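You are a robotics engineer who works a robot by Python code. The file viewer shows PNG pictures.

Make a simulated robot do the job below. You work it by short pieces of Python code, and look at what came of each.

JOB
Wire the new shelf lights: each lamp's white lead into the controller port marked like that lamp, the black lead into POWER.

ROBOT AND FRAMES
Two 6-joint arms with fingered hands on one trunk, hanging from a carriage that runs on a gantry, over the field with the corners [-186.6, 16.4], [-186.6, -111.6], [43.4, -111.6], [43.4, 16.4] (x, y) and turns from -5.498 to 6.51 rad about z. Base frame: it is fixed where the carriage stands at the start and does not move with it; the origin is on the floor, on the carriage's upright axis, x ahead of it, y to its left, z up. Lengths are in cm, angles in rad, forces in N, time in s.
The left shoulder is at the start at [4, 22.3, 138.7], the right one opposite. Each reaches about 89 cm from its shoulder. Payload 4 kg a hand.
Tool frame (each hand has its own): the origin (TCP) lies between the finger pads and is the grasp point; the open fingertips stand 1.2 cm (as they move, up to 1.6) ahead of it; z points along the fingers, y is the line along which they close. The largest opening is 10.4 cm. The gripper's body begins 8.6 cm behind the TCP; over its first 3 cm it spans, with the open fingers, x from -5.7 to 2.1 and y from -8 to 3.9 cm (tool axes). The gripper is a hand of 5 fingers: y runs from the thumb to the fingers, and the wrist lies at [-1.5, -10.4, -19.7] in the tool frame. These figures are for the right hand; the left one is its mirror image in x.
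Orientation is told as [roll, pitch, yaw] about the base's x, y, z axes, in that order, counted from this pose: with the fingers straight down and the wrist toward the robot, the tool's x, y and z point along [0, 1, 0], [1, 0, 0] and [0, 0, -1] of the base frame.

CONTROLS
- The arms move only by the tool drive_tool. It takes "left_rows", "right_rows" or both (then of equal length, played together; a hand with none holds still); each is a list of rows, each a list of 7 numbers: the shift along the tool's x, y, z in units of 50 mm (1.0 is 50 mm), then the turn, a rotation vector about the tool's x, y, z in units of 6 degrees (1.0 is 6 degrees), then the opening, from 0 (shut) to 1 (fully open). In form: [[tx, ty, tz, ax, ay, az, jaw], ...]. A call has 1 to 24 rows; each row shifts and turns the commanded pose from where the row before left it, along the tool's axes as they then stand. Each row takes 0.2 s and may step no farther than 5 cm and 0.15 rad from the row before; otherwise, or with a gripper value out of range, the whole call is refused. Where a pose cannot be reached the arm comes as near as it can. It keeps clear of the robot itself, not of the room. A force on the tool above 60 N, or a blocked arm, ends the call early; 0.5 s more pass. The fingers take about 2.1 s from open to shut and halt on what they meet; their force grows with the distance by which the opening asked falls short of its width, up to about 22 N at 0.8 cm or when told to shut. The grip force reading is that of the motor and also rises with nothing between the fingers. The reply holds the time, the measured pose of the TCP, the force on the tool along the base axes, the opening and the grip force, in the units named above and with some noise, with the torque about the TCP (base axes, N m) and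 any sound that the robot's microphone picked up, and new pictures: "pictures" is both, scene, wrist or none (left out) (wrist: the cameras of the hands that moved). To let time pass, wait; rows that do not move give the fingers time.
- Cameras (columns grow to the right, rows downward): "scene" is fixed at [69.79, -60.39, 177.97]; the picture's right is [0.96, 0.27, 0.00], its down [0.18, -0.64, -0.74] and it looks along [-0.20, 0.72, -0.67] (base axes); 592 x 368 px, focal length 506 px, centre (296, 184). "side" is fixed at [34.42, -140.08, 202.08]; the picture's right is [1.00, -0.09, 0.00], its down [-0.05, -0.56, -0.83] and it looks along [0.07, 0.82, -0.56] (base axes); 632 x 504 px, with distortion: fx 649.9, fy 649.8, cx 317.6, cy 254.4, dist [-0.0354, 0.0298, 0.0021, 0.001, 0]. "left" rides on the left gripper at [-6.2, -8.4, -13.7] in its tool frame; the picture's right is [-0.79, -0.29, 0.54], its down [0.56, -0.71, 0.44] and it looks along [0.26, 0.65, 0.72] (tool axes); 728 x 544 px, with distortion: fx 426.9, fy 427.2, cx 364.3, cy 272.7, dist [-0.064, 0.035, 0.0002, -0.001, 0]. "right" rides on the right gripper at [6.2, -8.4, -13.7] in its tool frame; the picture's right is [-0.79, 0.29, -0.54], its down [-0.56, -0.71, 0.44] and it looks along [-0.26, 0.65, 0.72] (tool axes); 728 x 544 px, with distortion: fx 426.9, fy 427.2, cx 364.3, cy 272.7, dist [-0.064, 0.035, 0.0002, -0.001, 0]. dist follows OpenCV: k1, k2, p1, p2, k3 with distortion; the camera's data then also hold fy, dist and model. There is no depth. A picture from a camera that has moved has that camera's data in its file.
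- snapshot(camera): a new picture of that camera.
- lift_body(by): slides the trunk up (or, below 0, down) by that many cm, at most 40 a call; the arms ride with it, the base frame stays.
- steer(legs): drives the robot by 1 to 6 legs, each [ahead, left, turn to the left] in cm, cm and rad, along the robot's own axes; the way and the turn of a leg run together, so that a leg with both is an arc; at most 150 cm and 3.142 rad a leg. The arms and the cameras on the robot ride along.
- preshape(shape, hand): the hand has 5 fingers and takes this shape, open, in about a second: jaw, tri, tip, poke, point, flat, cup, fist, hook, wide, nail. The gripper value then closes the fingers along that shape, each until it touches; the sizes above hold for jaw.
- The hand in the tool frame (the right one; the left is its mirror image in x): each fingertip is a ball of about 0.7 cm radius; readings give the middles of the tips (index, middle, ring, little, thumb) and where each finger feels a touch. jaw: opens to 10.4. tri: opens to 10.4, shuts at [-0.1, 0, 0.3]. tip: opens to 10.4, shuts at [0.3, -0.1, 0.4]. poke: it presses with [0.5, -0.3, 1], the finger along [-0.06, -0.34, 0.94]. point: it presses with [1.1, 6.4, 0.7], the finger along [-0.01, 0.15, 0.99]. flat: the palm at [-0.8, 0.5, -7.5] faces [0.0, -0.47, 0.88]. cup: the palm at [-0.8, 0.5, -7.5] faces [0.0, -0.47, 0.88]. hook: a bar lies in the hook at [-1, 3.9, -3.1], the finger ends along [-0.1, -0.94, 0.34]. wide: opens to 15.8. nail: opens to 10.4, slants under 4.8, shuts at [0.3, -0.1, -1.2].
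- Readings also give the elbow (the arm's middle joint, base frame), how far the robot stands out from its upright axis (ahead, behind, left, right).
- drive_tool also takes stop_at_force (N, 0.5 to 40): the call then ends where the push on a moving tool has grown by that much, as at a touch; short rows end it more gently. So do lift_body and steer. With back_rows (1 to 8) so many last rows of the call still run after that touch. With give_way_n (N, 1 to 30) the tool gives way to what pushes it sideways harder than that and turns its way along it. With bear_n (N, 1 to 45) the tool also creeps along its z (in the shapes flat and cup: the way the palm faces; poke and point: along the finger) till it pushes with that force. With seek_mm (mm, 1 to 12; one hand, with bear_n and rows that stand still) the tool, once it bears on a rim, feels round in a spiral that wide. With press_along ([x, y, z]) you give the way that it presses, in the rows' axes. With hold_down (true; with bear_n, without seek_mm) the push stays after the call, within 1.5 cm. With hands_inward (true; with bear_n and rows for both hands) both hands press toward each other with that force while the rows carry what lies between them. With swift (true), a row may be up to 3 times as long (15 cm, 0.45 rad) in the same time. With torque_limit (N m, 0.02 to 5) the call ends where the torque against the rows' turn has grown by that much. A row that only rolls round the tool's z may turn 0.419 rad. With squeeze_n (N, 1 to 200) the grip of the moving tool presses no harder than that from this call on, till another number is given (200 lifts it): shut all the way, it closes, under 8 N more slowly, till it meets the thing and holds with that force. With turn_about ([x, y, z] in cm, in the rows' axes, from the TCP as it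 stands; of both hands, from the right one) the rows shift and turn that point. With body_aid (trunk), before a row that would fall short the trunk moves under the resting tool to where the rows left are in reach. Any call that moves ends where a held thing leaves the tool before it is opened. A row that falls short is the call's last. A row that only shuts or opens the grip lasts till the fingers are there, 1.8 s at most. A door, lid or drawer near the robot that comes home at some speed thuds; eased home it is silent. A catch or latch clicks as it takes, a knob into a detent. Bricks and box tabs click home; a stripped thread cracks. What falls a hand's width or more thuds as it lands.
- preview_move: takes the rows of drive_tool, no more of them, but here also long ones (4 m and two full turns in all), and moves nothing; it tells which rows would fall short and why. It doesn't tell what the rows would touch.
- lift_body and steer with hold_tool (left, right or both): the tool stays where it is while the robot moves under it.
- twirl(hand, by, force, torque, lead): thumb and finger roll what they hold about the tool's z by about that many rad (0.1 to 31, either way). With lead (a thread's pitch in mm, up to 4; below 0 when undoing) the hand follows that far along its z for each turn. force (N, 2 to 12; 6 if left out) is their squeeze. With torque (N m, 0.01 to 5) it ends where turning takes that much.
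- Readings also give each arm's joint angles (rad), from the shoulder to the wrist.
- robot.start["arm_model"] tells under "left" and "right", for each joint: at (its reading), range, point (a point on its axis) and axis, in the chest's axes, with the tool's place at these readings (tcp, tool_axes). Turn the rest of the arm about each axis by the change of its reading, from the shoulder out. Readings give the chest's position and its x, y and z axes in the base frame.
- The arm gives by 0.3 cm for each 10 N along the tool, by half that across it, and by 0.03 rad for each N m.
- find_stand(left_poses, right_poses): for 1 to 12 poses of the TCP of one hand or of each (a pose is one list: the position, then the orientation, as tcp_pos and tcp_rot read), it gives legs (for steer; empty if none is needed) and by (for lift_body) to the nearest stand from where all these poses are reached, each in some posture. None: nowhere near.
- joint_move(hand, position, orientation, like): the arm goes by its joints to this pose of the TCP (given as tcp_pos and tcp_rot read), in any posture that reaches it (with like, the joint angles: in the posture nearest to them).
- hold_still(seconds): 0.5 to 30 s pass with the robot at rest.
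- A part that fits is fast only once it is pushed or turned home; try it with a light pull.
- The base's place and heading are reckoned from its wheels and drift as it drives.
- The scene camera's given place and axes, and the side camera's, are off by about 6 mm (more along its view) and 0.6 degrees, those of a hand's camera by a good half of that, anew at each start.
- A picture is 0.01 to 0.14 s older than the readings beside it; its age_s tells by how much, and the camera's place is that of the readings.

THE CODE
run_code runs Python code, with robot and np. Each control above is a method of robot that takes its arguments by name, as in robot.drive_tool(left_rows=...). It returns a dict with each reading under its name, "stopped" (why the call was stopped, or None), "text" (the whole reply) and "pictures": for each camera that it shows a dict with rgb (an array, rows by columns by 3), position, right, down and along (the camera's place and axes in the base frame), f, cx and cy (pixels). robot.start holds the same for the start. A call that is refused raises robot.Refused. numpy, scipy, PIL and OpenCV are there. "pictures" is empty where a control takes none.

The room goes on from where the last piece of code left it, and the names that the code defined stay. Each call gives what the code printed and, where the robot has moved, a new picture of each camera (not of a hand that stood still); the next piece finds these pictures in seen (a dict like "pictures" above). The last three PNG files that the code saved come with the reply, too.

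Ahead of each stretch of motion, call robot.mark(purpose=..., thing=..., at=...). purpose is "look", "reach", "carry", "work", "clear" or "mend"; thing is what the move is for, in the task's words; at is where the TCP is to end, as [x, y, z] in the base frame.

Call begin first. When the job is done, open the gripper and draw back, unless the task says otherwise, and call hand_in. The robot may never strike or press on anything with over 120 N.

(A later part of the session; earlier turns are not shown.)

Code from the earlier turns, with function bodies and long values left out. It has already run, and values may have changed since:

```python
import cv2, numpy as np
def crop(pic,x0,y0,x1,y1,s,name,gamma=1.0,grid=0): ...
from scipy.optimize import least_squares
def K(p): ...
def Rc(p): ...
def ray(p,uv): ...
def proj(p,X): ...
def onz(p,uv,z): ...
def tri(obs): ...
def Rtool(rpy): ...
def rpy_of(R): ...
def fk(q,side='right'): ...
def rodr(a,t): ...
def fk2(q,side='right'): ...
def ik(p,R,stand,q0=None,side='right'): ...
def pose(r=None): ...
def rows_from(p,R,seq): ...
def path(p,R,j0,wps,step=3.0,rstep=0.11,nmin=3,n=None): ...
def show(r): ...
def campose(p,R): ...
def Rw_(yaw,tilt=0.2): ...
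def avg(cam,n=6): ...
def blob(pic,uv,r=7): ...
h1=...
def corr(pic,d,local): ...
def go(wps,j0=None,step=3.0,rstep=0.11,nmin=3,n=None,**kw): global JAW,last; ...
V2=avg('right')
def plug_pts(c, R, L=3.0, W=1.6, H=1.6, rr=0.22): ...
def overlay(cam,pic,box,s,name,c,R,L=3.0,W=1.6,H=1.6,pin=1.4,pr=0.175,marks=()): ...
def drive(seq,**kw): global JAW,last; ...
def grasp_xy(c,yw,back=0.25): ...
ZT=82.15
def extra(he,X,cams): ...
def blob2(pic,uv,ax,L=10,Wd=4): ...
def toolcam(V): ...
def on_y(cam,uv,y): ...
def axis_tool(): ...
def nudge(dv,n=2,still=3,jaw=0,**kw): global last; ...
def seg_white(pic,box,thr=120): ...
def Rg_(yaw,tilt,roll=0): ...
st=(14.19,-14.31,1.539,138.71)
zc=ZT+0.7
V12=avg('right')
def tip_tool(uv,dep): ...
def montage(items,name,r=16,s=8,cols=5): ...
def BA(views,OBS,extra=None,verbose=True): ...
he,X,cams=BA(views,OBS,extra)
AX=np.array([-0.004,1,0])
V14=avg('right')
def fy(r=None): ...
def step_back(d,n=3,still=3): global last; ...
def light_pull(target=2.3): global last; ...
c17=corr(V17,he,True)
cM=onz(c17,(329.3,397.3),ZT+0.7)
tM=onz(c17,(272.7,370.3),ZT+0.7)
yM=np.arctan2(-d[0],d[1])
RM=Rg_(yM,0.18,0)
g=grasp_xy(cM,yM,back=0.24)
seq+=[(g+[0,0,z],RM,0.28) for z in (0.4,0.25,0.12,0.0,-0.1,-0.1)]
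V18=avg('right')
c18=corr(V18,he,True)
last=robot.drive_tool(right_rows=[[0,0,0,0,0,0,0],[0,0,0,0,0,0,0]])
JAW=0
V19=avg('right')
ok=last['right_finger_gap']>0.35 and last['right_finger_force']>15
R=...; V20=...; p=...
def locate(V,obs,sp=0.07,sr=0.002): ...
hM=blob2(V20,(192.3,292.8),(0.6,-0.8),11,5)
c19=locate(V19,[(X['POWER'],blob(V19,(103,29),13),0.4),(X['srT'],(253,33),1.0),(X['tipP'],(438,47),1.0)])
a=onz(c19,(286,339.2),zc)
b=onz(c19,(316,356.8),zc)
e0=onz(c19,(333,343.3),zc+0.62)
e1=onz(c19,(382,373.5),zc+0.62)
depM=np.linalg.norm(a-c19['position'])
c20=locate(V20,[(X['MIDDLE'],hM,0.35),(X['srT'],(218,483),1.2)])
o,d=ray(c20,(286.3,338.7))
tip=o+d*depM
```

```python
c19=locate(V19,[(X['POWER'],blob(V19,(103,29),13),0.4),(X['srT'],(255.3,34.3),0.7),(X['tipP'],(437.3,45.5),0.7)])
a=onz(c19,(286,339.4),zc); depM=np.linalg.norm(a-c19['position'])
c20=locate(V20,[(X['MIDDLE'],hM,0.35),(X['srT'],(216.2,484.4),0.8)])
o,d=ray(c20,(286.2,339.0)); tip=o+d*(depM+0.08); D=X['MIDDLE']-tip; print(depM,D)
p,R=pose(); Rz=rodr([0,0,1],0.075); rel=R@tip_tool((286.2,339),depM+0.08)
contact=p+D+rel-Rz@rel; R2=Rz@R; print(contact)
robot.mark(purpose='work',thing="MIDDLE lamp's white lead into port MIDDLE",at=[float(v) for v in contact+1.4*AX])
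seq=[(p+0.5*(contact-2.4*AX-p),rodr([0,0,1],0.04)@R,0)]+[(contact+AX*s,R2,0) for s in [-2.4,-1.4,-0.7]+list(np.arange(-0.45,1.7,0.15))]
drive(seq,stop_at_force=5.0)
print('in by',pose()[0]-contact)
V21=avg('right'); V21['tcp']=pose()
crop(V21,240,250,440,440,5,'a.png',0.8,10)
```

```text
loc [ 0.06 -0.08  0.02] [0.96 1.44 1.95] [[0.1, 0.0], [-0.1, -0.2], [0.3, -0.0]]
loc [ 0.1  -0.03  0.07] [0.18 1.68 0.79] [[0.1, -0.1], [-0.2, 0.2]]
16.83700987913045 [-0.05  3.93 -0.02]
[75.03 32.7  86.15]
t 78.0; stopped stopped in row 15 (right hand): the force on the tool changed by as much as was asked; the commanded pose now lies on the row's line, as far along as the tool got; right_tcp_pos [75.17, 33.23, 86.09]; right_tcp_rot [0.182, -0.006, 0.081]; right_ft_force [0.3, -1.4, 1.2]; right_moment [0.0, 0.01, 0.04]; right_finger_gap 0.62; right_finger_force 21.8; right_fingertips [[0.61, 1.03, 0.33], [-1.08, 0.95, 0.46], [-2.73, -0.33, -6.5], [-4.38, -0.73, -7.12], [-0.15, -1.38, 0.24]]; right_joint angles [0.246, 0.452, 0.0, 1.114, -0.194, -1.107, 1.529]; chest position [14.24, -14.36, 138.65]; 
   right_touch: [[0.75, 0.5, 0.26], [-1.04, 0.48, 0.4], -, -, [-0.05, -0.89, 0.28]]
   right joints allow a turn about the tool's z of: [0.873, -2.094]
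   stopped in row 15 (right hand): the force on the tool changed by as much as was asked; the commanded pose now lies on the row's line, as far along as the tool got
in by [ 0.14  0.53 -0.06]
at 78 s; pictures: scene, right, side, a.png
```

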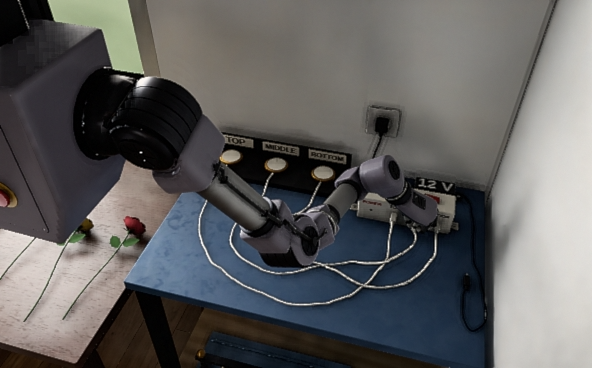

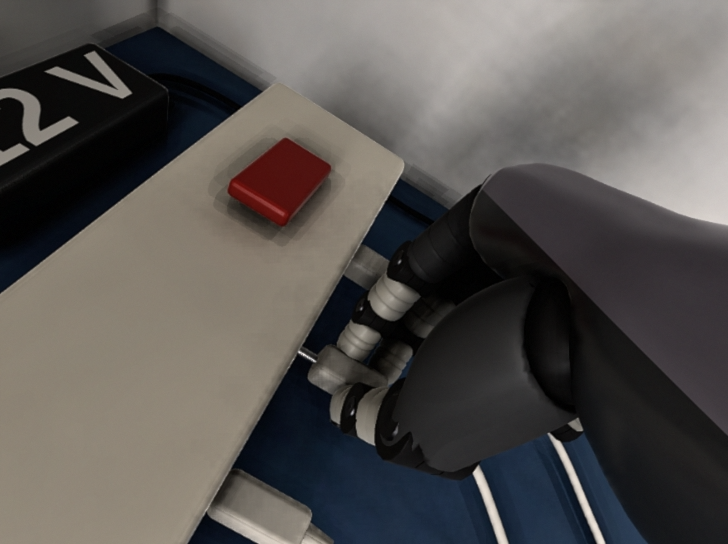

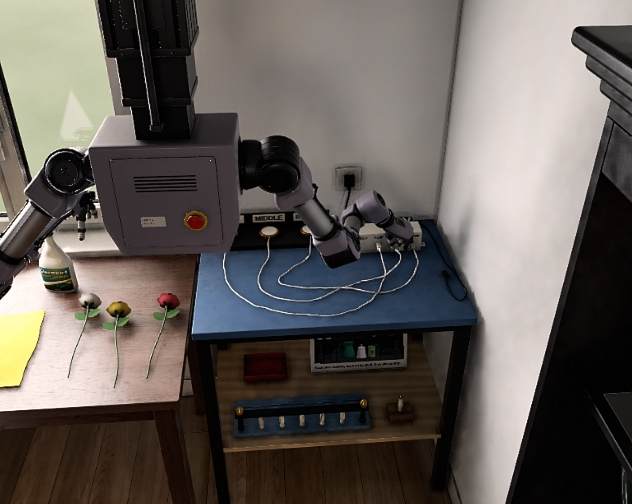

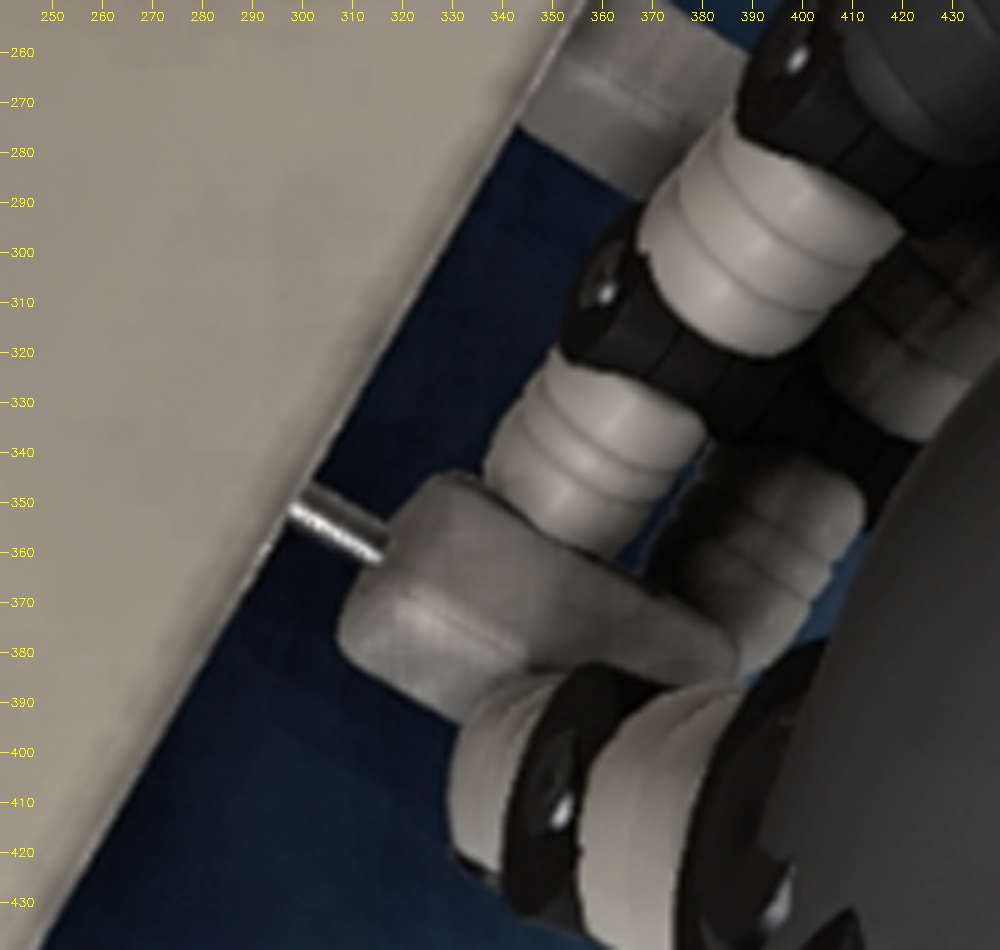

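```python
t=pose()[1].T@np.array([-0.12,0,0.3])/5/5
last=robot.drive_tool(right_rows=[[float(t[0]),float(t[1]),float(t[2]),0,0,0,0]]*5+[[0,0,0,0,0,0,0]]*9,bear_n=17,press_along=axis_tool()); show(last)
print('in by',pose()[0]-contact)
V22=avg('right'); V22['tcp']=pose()
crop(V22,260,250,440,440,5,'a.png',0.8,10)
```

```text
t 81.0; stopped None; right_tcp_pos [75.17, 34.27, 86.39]; right_tcp_rot [0.165, 0.001, 0.081]; right_ft_force [-1.8, -15.7, 2.9]; right_moment [-0.08, 0.04, 0.02]; right_finger_gap 0.62; right_finger_force 21.8; right_fingertips [[0.6, 0.92, 0.43], [-0.97, 0.77, 0.25], [-2.73, -0.33, -6.5], [-4.38, -0.73, -7.12], [-0.15, -1.38, 0.24]]; right_joint angles [0.309, 0.436, 0.0, 1.047, -0.208, -1.107, 1.503]; chest position [14.2, -14.45, 138.57]; 
   right_mean force: [-0.3, -12.96, 2.07]
   right_touch: [[0.67, 0.54, 0.43], [-0.99, 0.44, 0.32], -, -, [-0.23, -1.0, 0.3]]
   right joints allow a turn about the tool's z of: [0.873, -1.92]
   heard: snap
in by [0.14 1.57 0.24]
at 81 s; pictures: scene, right, side, a.png
```

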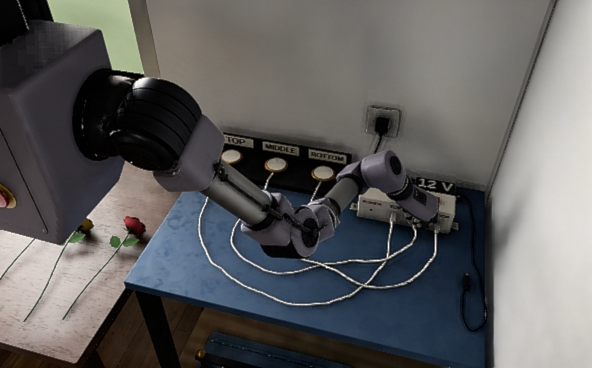

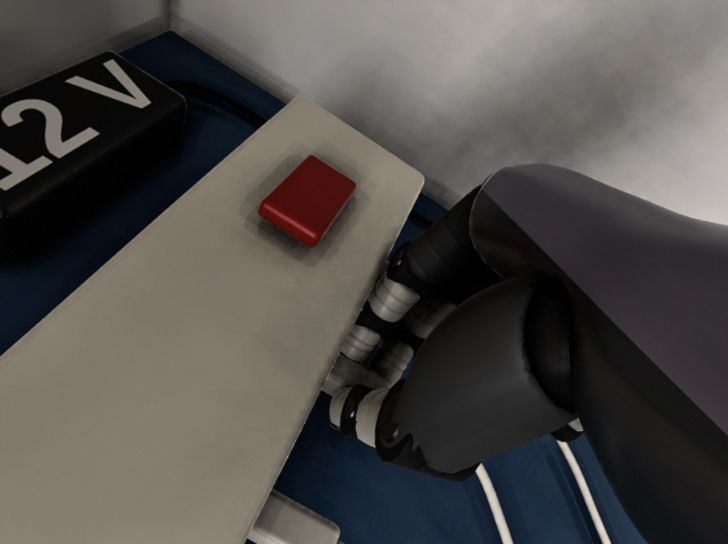

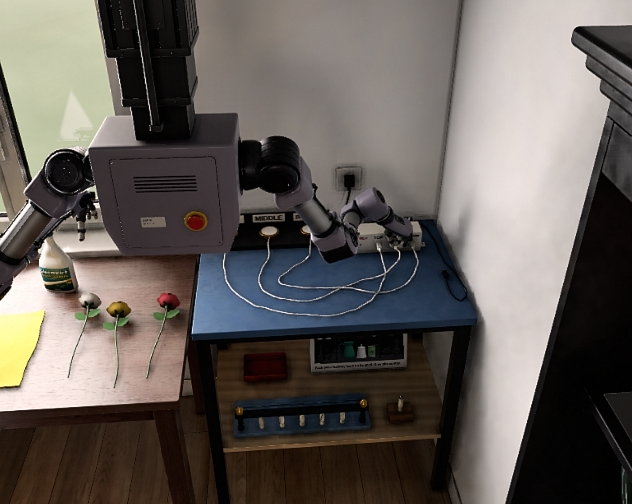

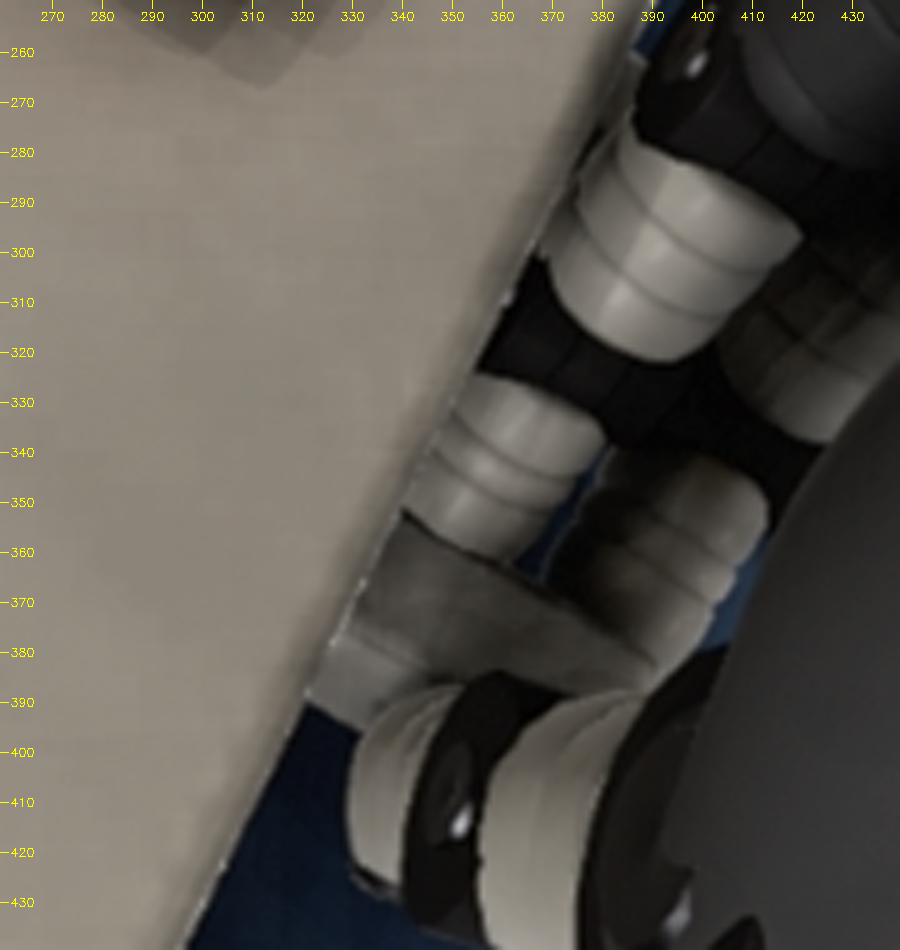

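```python
p_in=pose()[0]
robot.mark(purpose='work',thing="MIDDLE lamp's white lead: light pull",at=[float(v) for v in p_in-0.3*AX])
step_back(1.25,n=6,still=3)
print(pose()[0]-p_in)
C2=avg('scene');crop(C2,350,165,500,345,7,'a.png',0.6,10)
S2=avg('side');crop(S2,360,205,480,325,9,'b.png',0.6,10)
```

```text
back 1.25 pos [75.03, 34.07, 86.29] F [2.3, 0.2, -2.1] mean [2.46, 0.4, -2.3] None []
[-0.14 -0.2  -0.1 ]
at 83 s; pictures: scene, side, a.png, b.png
```

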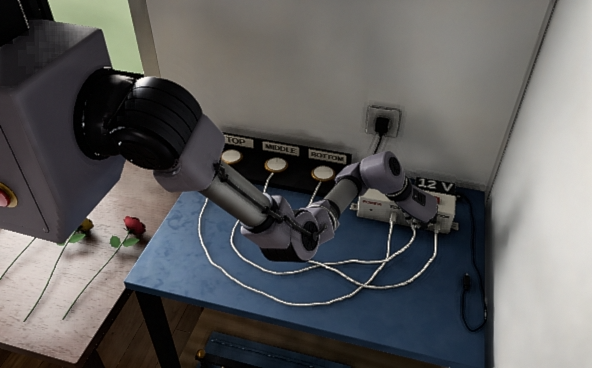

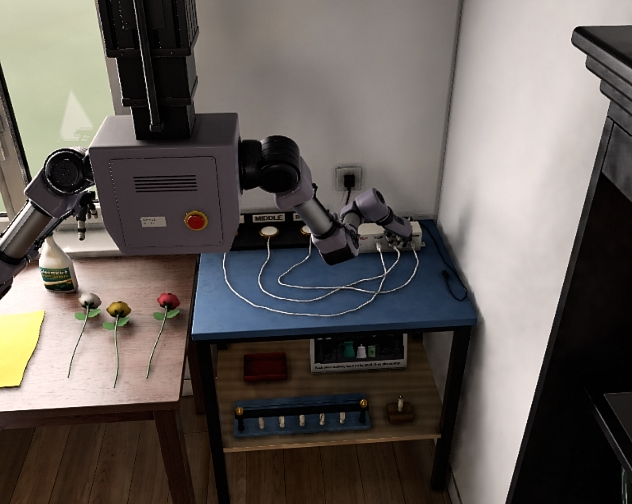

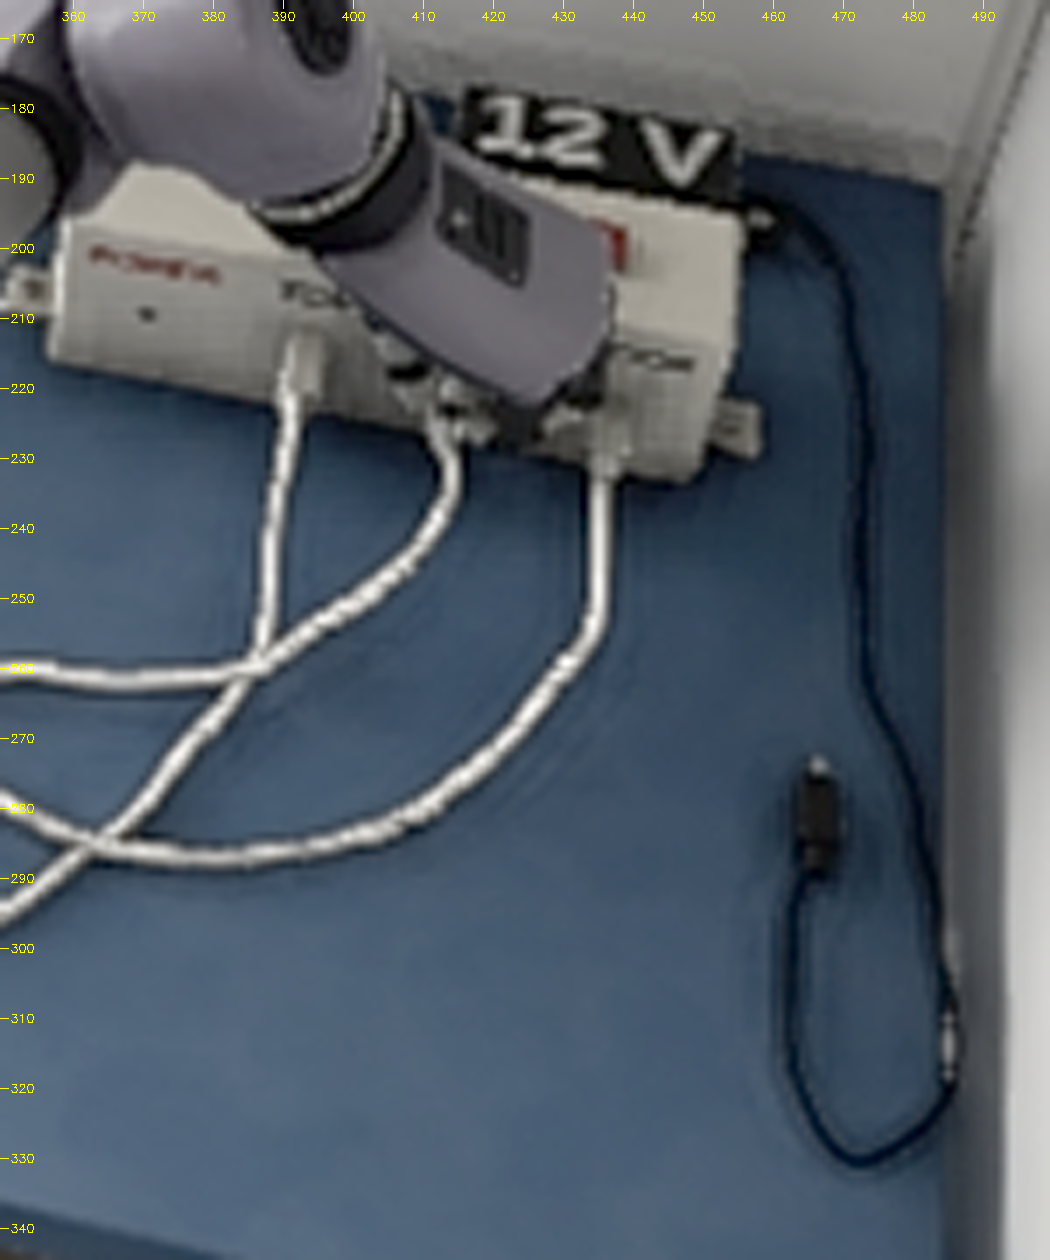

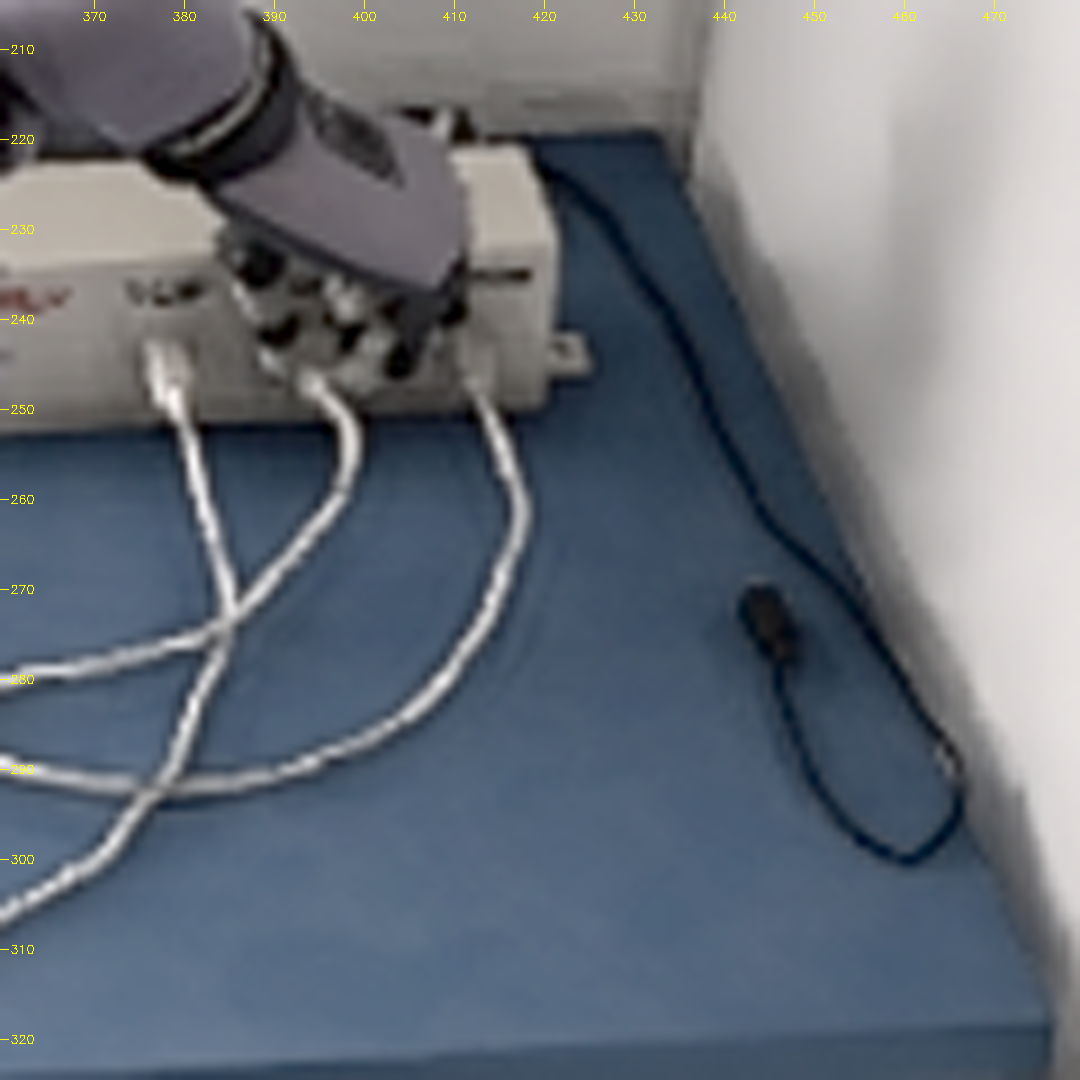

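```python
step_back(0.25,n=2,still=3)
print(pose()[0]-p_in)
# wall
c14=corr(V14,he,True); c21=corr(V21,he,True)
print('table corner',onz(c14,(83,45),ZT),onz(c21,(157,27),ZT),onz(cams['scene'],(484,191),ZT),onz(cams['side'],(433,219),ZT))
# vertical wall corner: intersect the planes through the corner line of each camera
def vline(obs):
    M=[];b=[]
    for c,uv in obs:
        o,d=ray(c,uv); n=np.array([-d[1],d[0]]); n/=np.linalg.norm(n); M.append(n); b.append(n@o[:2])
    s=np.linalg.lstsq(np.array(M),np.array(b),rcond=None)[0]; return s,np.array(M)@s-b
print(vline([(c14,(83,10)),(c21,(157,5)),(cams['scene'],(487,190)),(cams['side'],(437,210)),(cams['side'],(461,5)),(cams['scene'],(555,2)),(cams['V1'],(259,20))]))
# hand extents
p,R=pose()
for cam,uv in [(cams['side'],(411.5,228)),(cams['side'],(411.5,238)),(cams['scene'],(437.5,208))]:
    o,d=ray(cam,uv); o=R.T@(o-p); d=R.T@d
    print([ (o+d*(x-o[0])/d[0]).round(1).tolist() for x in (2,0,-2,-4)])
crop(V14,0,0,250,160,5,'a.png',0.6,10)
crop(V12,280,60,480,220,6,'b.png',0.5,10)
```

```text
back 0.25 pos [75.04, 34.04, 86.36] F [1.9, 6.1, -2.5] mean [1.99, 5.76, -2.48] None []
[-0.13 -0.23 -0.03]
table corner [92.28 55.32 82.15] [92.12 55.3  82.15] [92.63 55.18 82.15] [92.68 55.05 82.15]
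(array([94.1 , 56.76]), array([-0.11, -0.06, -0.46,  0.17,  0.03,  0.25,  0.17]))
[[2.0, 5.2, -4.3], [0.0, 4.4, -6.2], [-2.0, 3.6, -8.1], [-4.0, 2.8, -10.0]]
[[2.0, 5.8, 0.2], [0.0, 5.0, -1.8], [-2.0, 4.2, -3.7], [-4.0, 3.4, -5.7]]
[[2.0, 4.7, -3.7], [0.0, 4.2, -6.3], [-2.0, 3.7, -9.0], [-4.0, 3.3, -11.7]]
at 84 s; pictures: scene, side, a.png, b.png
```

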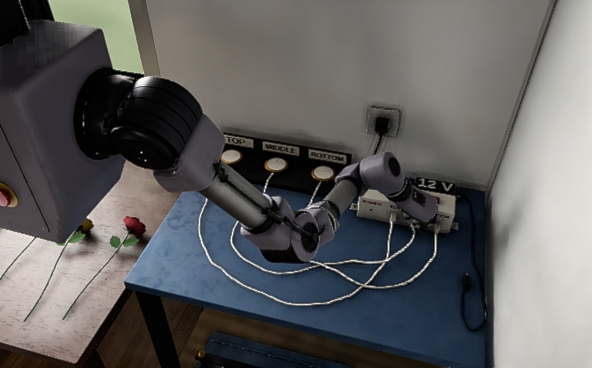

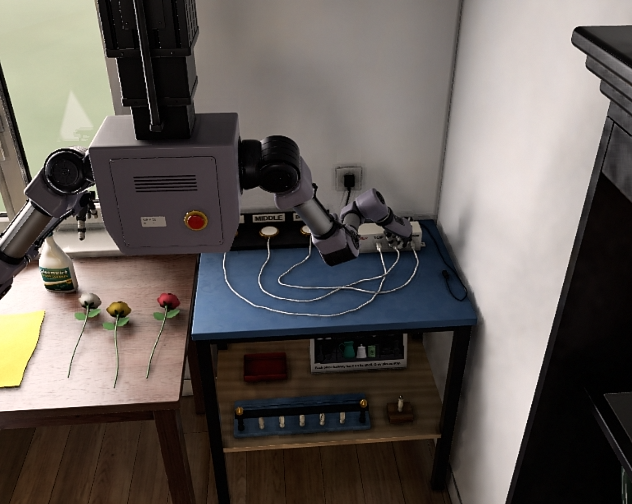

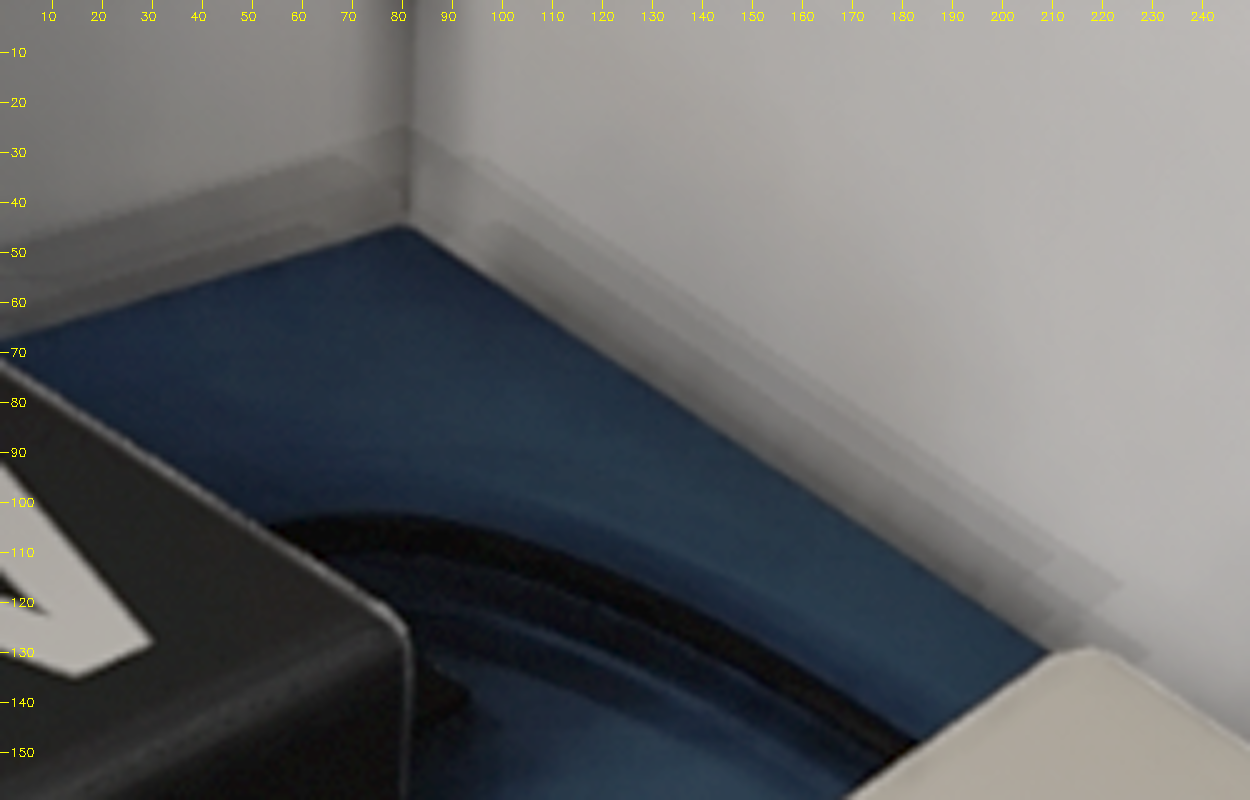

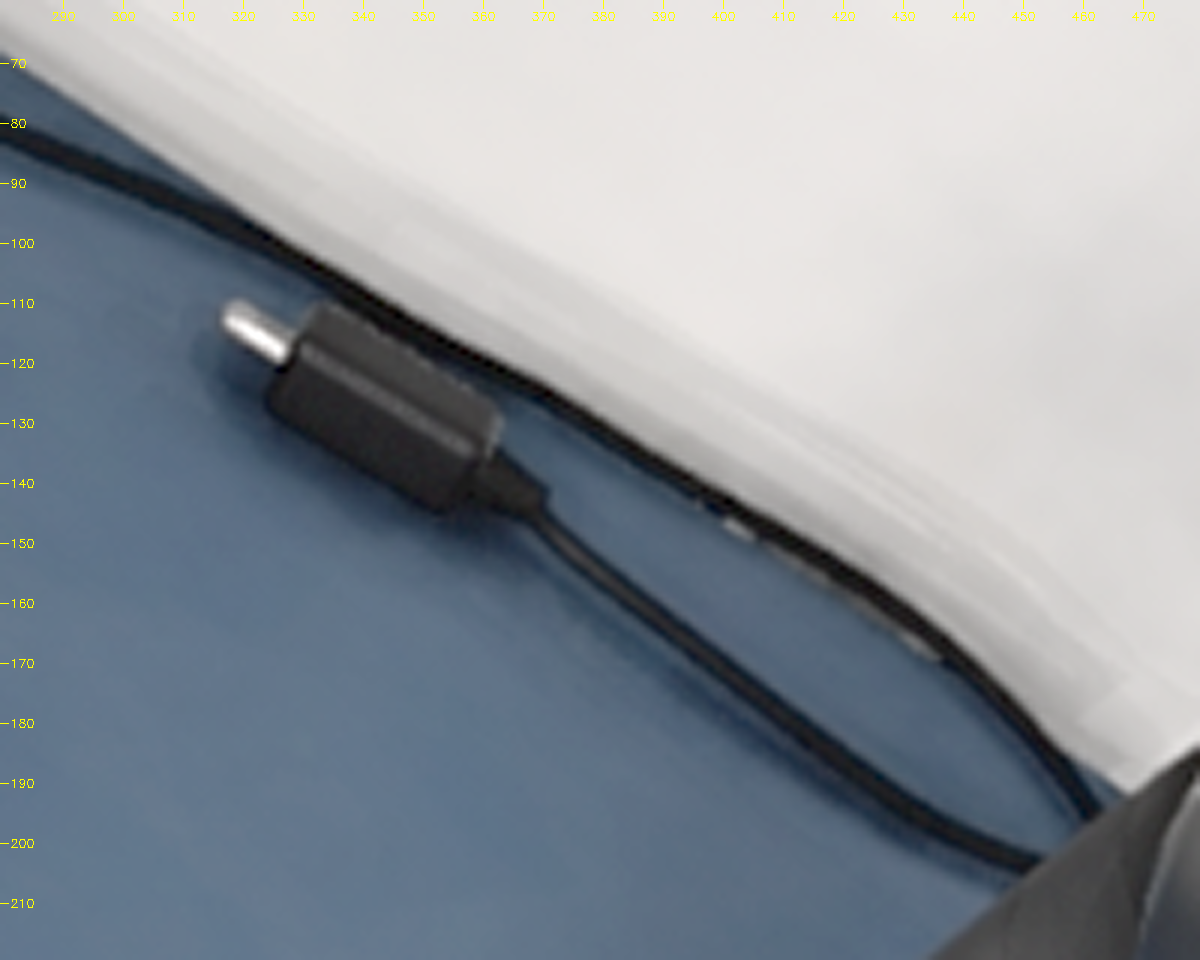

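```python
p,R=pose()
robot.mark(purpose='clear',thing="MIDDLE lamp's white lead",at=[float(v) for v in p+[0,-0.9,2.5]])
last=robot.drive_tool(right_rows=[[0,0,0,0,0,0,0.26]]); JAW=0.26; show(last)
c12=cams['V12']; cP=onz(c12,(343.3,127.5),ZT+0.7); tP=onz(c12,(318.2,112),ZT+0.7); print(cP,tP,X['plugP'],X['tipP'])
yP=0.04; RP=Rg_(yP,0.18,0.12); gP=grasp_xy(cP,yP); gP[0]-=0.08
print(ik((gP[0],gP[1],83.5),RP,st,last['right_joint angles'])[:3])
robot.mark(purpose='reach',thing="black lead",at=[float(gP[0]),float(gP[1]),83.5])
p,R=pose()
go([(p+[0,-1.0,2.4],R,0.27),((81,26,89.6),Rg_(0.05,0.18,0.08),0.27),((86.8,21.6,88.0),RP,0.27),((gP[0]-0.2,gP[1],86.2),RP,0.27)],step=2.2)
V23=avg('right'); V23['tcp']=pose(); c23=corr(V23,he,True)
overlay(c23,V23,(245,315,405,435),7,'a.png',cP,rodr([0,0,1],yP),2.8,1.4,1.4,1.0,0.275)
C2=avg('scene');crop(C2,350,185,500,330,7,'b.png',0.7,10)
```

```text
t 86.3; stopped None; right_tcp_pos [75.05, 34.08, 86.33]; right_tcp_rot [0.18, 0.003, 0.085]; right_ft_force [-0.6, -0.8, 0.2]; right_moment [-0.02, -0.04, 0.0]; right_finger_gap 2.64; right_finger_force 0.1; right_fingertips [[0.69, 2.1, 0.39], [-1.01, 2.04, 0.35], [-2.55, -0.75, -5.53], [-4.09, -0.91, -6.18], [-0.01, -2.16, 0.31]]; right_joint angles [0.276, 0.443, 0.0, 1.089, -0.195, -1.107, 1.513]; chest position [14.26, -14.43, 138.58]; 
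   right_mean force: [0.32, 0.35, -0.06]
   right joints allow a turn about the tool's z of: [0.873, -2.094]
[88.32 21.12 82.85] [88.23 23.4  82.85] [88.53 21.14 82.79] [88.26 23.41 82.84]
(array([ 0.  ,  0.68,  0.  ,  0.99, -0.11, -0.8 ,  1.69]), np.float64(0.009207798056261363), np.float64(0.7991021462140129))
t 89.6; stopped None; right_tcp_pos [88.09, 20.49, 86.42]; right_tcp_rot [0.18, -0.125, 0.039]; right_ft_force [-0.4, 1.4, 0.2]; right_moment [0.02, 0.0, -0.02]; right_finger_gap 2.63; right_finger_force 0.1; right_fingertips [[0.69, 2.1, 0.39], [-1.01, 2.04, 0.35], [-2.55, -0.75, -5.53], [-4.09, -0.91, -6.18], [-0.01, -2.16, 0.31]]; right_joint angles [-0.091, 0.747, 0.0, 1.159, -0.045, -0.902, 1.712]; chest position [14.26, -14.44, 138.58]; 
   right joints allow a turn about the tool's z of: [1.222, -0.873]
at 90 s; pictures: scene, right, side, a.png, b.png
```

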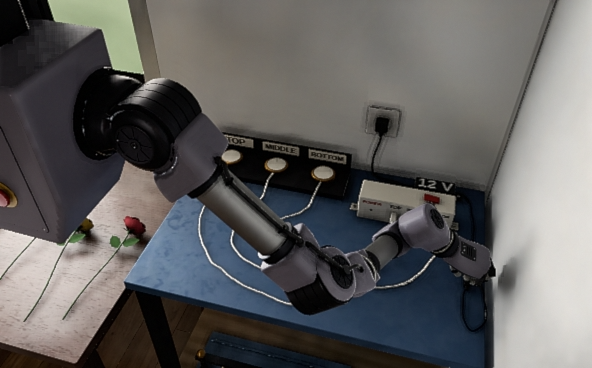

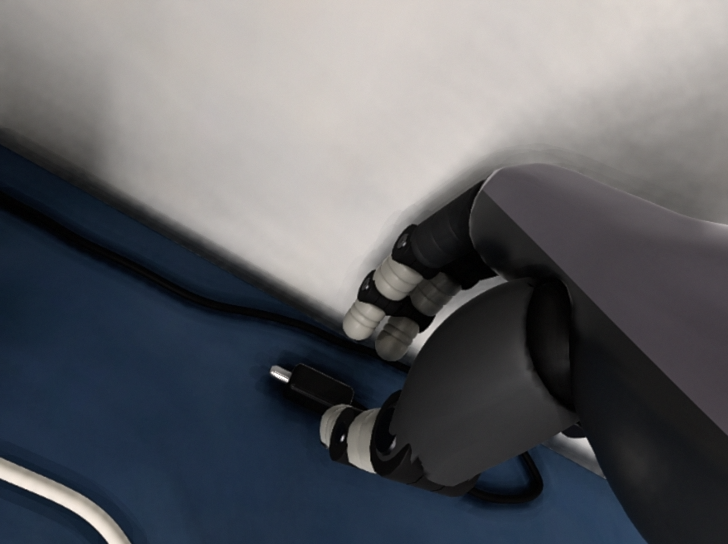

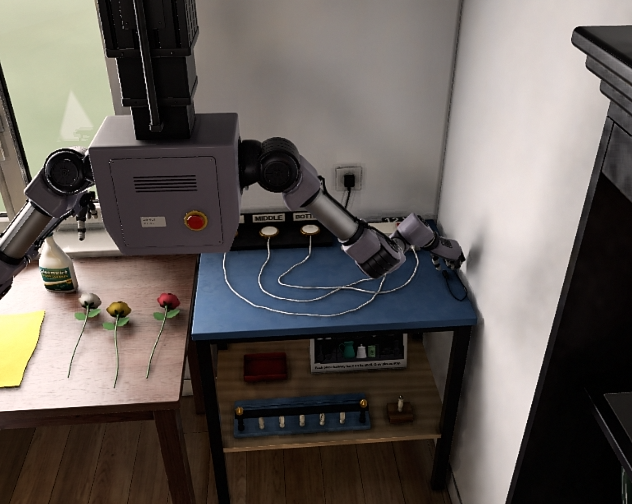

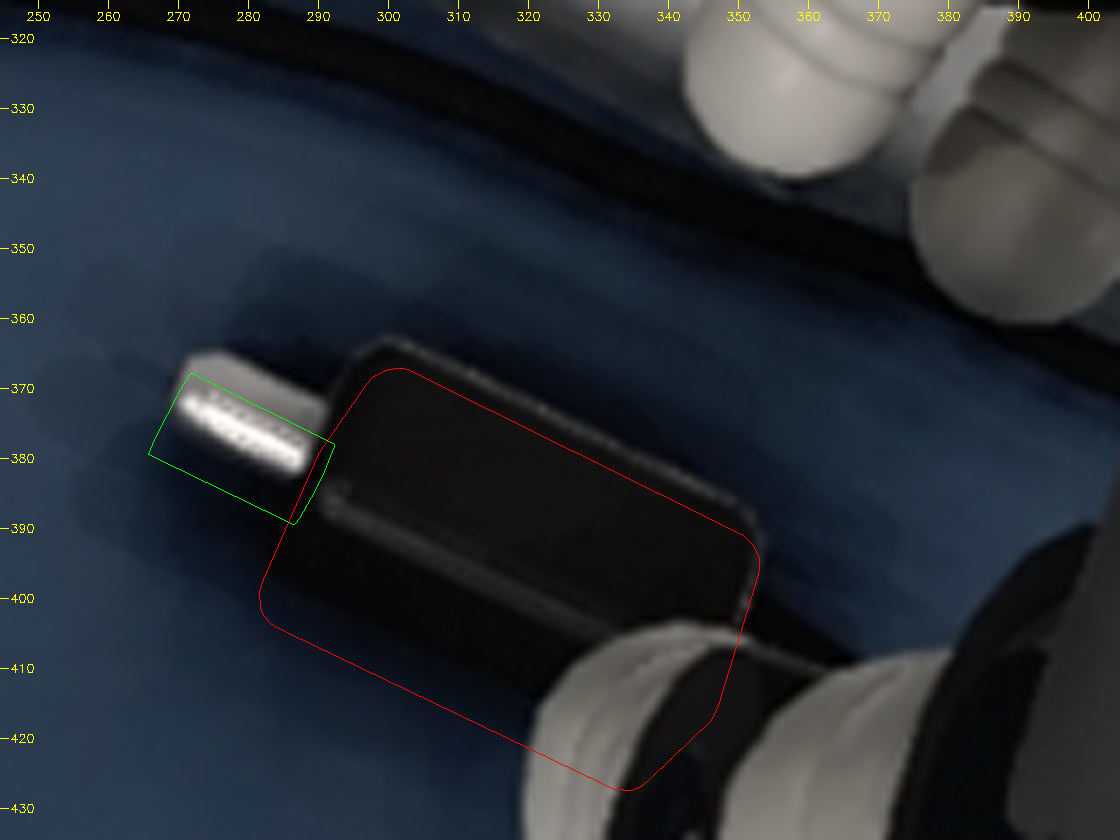

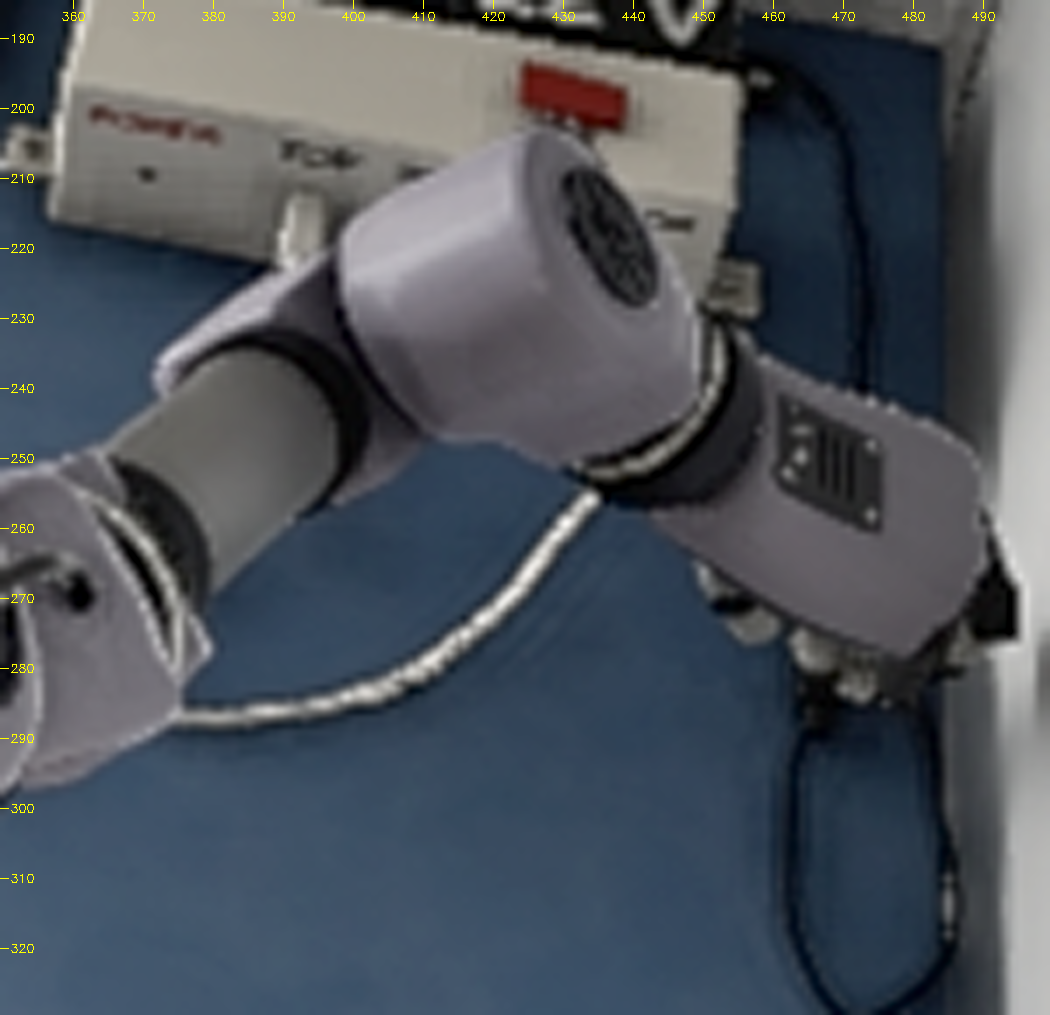

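```python
o,d=ray(cams['scene'],(495,272)); kn=[o+d*(y-o[1])/d[1] for y in (19,20.5)]; print('knuckle',kn)
cP=onz(c23,(318.3,393),zc); tP=onz(c23,(270.8,369.3),zc); d=tP-cP; yP=np.arctan2(-d[0],d[1]); print(cP,tP,yP)
e0=onz(c23,(302,363),zc+0.62); e1=onz(c23,(348,385.5),zc+0.62); print(np.arctan2(-(e0-e1)[0],(e0-e1)[1]))
yP=0.04; RP=Rg_(yP,0.18,0.12); g=grasp_xy(cP,yP,0.22); g[0]-=0.14; g[2]=83.5; print(g)
assert max(k[0] for k in kn)+g[0]-pose()[0][0]<93.7
robot.mark(purpose='reach',thing="black lead",at=[float(v) for v in g])
p,R=pose()
seq=path(p,R,JAW,[(g+[0,0,1.8],RP,0.23),(g+[0,0,0.6],RP,0.23)],n=5)
seq+=[(g+[0,0,z],RP,0.23) for z in (0.4,0.25,0.12,0.0,-0.1,-0.2,-0.2)]
drive(seq,stop_at_force=2.0)
V24=avg('right'); V24['tcp']=pose(); c24=corr(V24,he,True)
overlay(c24,V24,(260,300,420,440),7,'a.png',cP,rodr([0,0,1],yP),2.8,1.4,1.4,1.0,0.275)
p,R=pose(); print([(p+R@f-[0,0,ZT]) for f in np.array(last['right_fingertips'])[[0,1,4]]])
```

```text
knuckle [array([93.1, 19. , 90.1]), array([93.54, 20.5 , 88.43])]
[88.54 21.17 82.85] [88.46 23.53 82.85] 0.03256016522926811
0.04625525330861806
[88.48 20.95 83.5 ]
Traceback (most recent call last):
  File "code50", line 6, in <module>
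    assert max(k[0] for k in kn)+g[0]-pose()[0][0]<93.7
           ^^^^^^^^^^^^^^^^^^^^^^^^^^^^^^^^^^^^^^^^^^^^
AssertionError
at 90 s; pictures: none, as the robot has not moved
```

```python
S2=avg('side');crop(S2,425,225,485,305,13,'a.png',0.6,5)
crop(C2,445,240,505,310,14,'b.png',0.6,5)
for uv in [(465.5,258),(465.5,261)]:
    print(tri([(cams['scene'],(495,272)),(cams['side'],uv)]))
print('table edge',[onz(cams['scene'],uv,ZT) for uv in [(484,250),(484,340)]],onz(cams['side'],(476,318.5),ZT))
```

```text
(array([93.32, 18.99, 89.97]), [array([0.89, 0.64]), array([-0.7 , -0.25])])
(array([94.17, 21.33, 87.25]), [array([1.49, 1.09]), array([-1.18, -0.44])])
table edge [array([92.66, 32.6 , 82.15]), array([92.7 ,  6.63, 82.15])] [92.27 -0.46 82.15]
at 90 s; pictures: a.png, b.png
```

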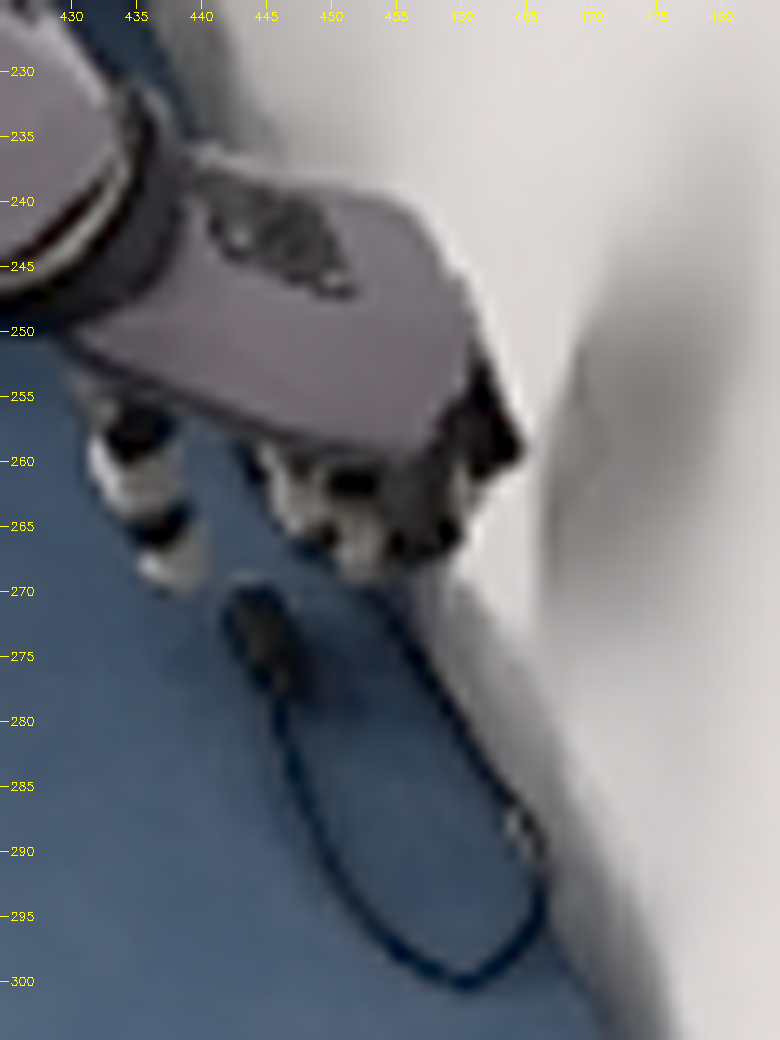

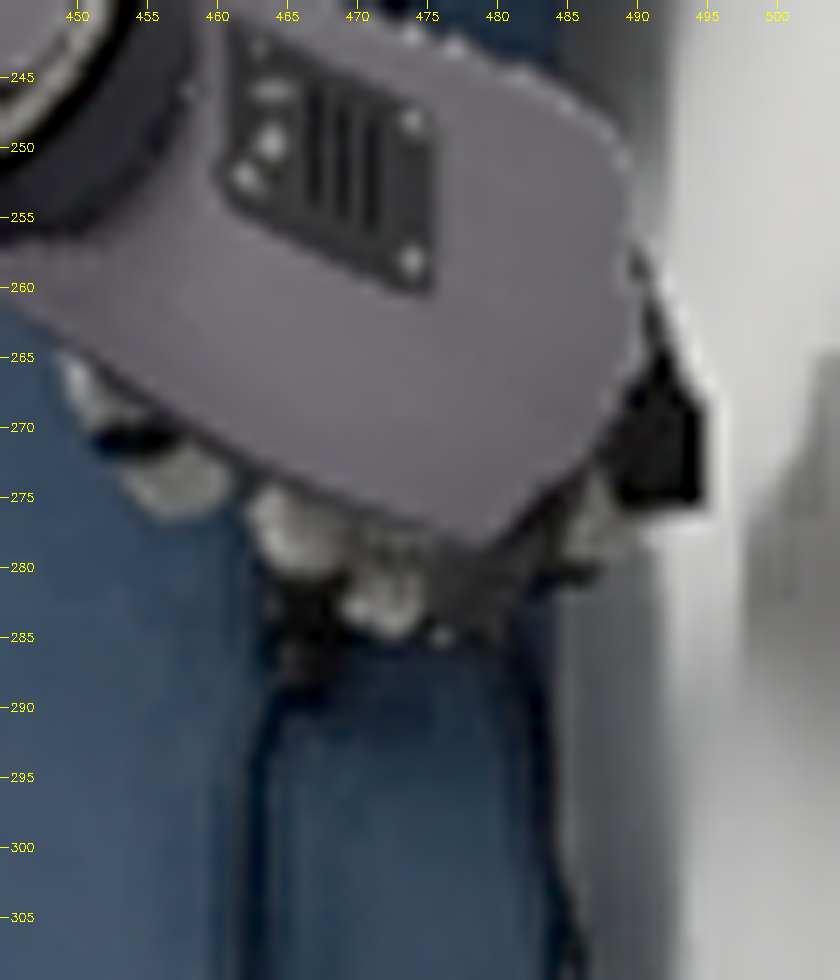

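```python
print(tri([(cams['scene'],(494.7,275)),(cams['side'],(464.7,259.5))]))
RP=Rg_(0.04,0.18,0.13); g=np.array([88.32,20.95,83.5])
robot.mark(purpose='reach',thing="black lead",at=[float(v) for v in g])
p,R=pose()
seq=path(p,R,JAW,[(g+[0,0,1.8],RP,0.23),(g+[0,0,0.6],RP,0.23)],n=5)
seq+=[(g+[0,0,z],RP,0.23) for z in (0.4,0.25,0.12,0.0,-0.1,-0.2,-0.2)]
drive(seq,stop_at_force=2.0)
V24=avg('right'); V24['tcp']=pose(); c24=corr(V24,he,True)
overlay(c24,V24,(260,300,420,440),7,'a.png',cP,rodr([0,0,1],yP),2.8,1.4,1.4,1.0,0.275)
p,R=pose(); print([(p+R@f-[0,0,ZT]) for f in np.array(last['right_fingertips'])[[0,1,4]]])
```

```text
(array([93.15, 18.48, 89.69]), [array([0.11, 0.08]), array([-0.09, -0.03])])
t 92.1; stopped stopped in row 10 (right hand): the force on the tool changed by as much as was asked; the commanded pose now lies on the row's line, as far along as the tool got; right_tcp_pos [88.26, 20.93, 83.59]; right_tcp_rot [0.178, -0.126, 0.037]; right_ft_force [-0.5, -0.1, 0.9]; right_moment [0.0, 0.01, -0.02]; right_finger_gap 2.37; right_finger_force 0.1; right_fingertips [[0.69, 1.88, 0.36], [-0.96, 1.95, 0.36], [-2.55, -0.75, -5.53], [-4.09, -0.91, -6.18], [-0.02, -2.04, 0.34]]; right_joint angles [0.002, 0.679, 0.0, 0.993, -0.124, -0.806, 1.695]; chest position [14.26, -14.43, 138.58]; 
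   right_touch: [-, -, -, -, [-0.56, -2.13, 1.19]]
   right joints allow a turn about the tool's z of: [0.873, -0.698]
   stopped in row 10 (right hand): the force on the tool changed by as much as was asked; the commanded pose now lies on the row's line, as far along as the tool got
[array([90.13, 21.74,  1.45]), array([90.29, 20.12,  1.16]), array([86.28, 20.9 ,  0.85])]
at 92 s; pictures: scene, right, side, a.png
```

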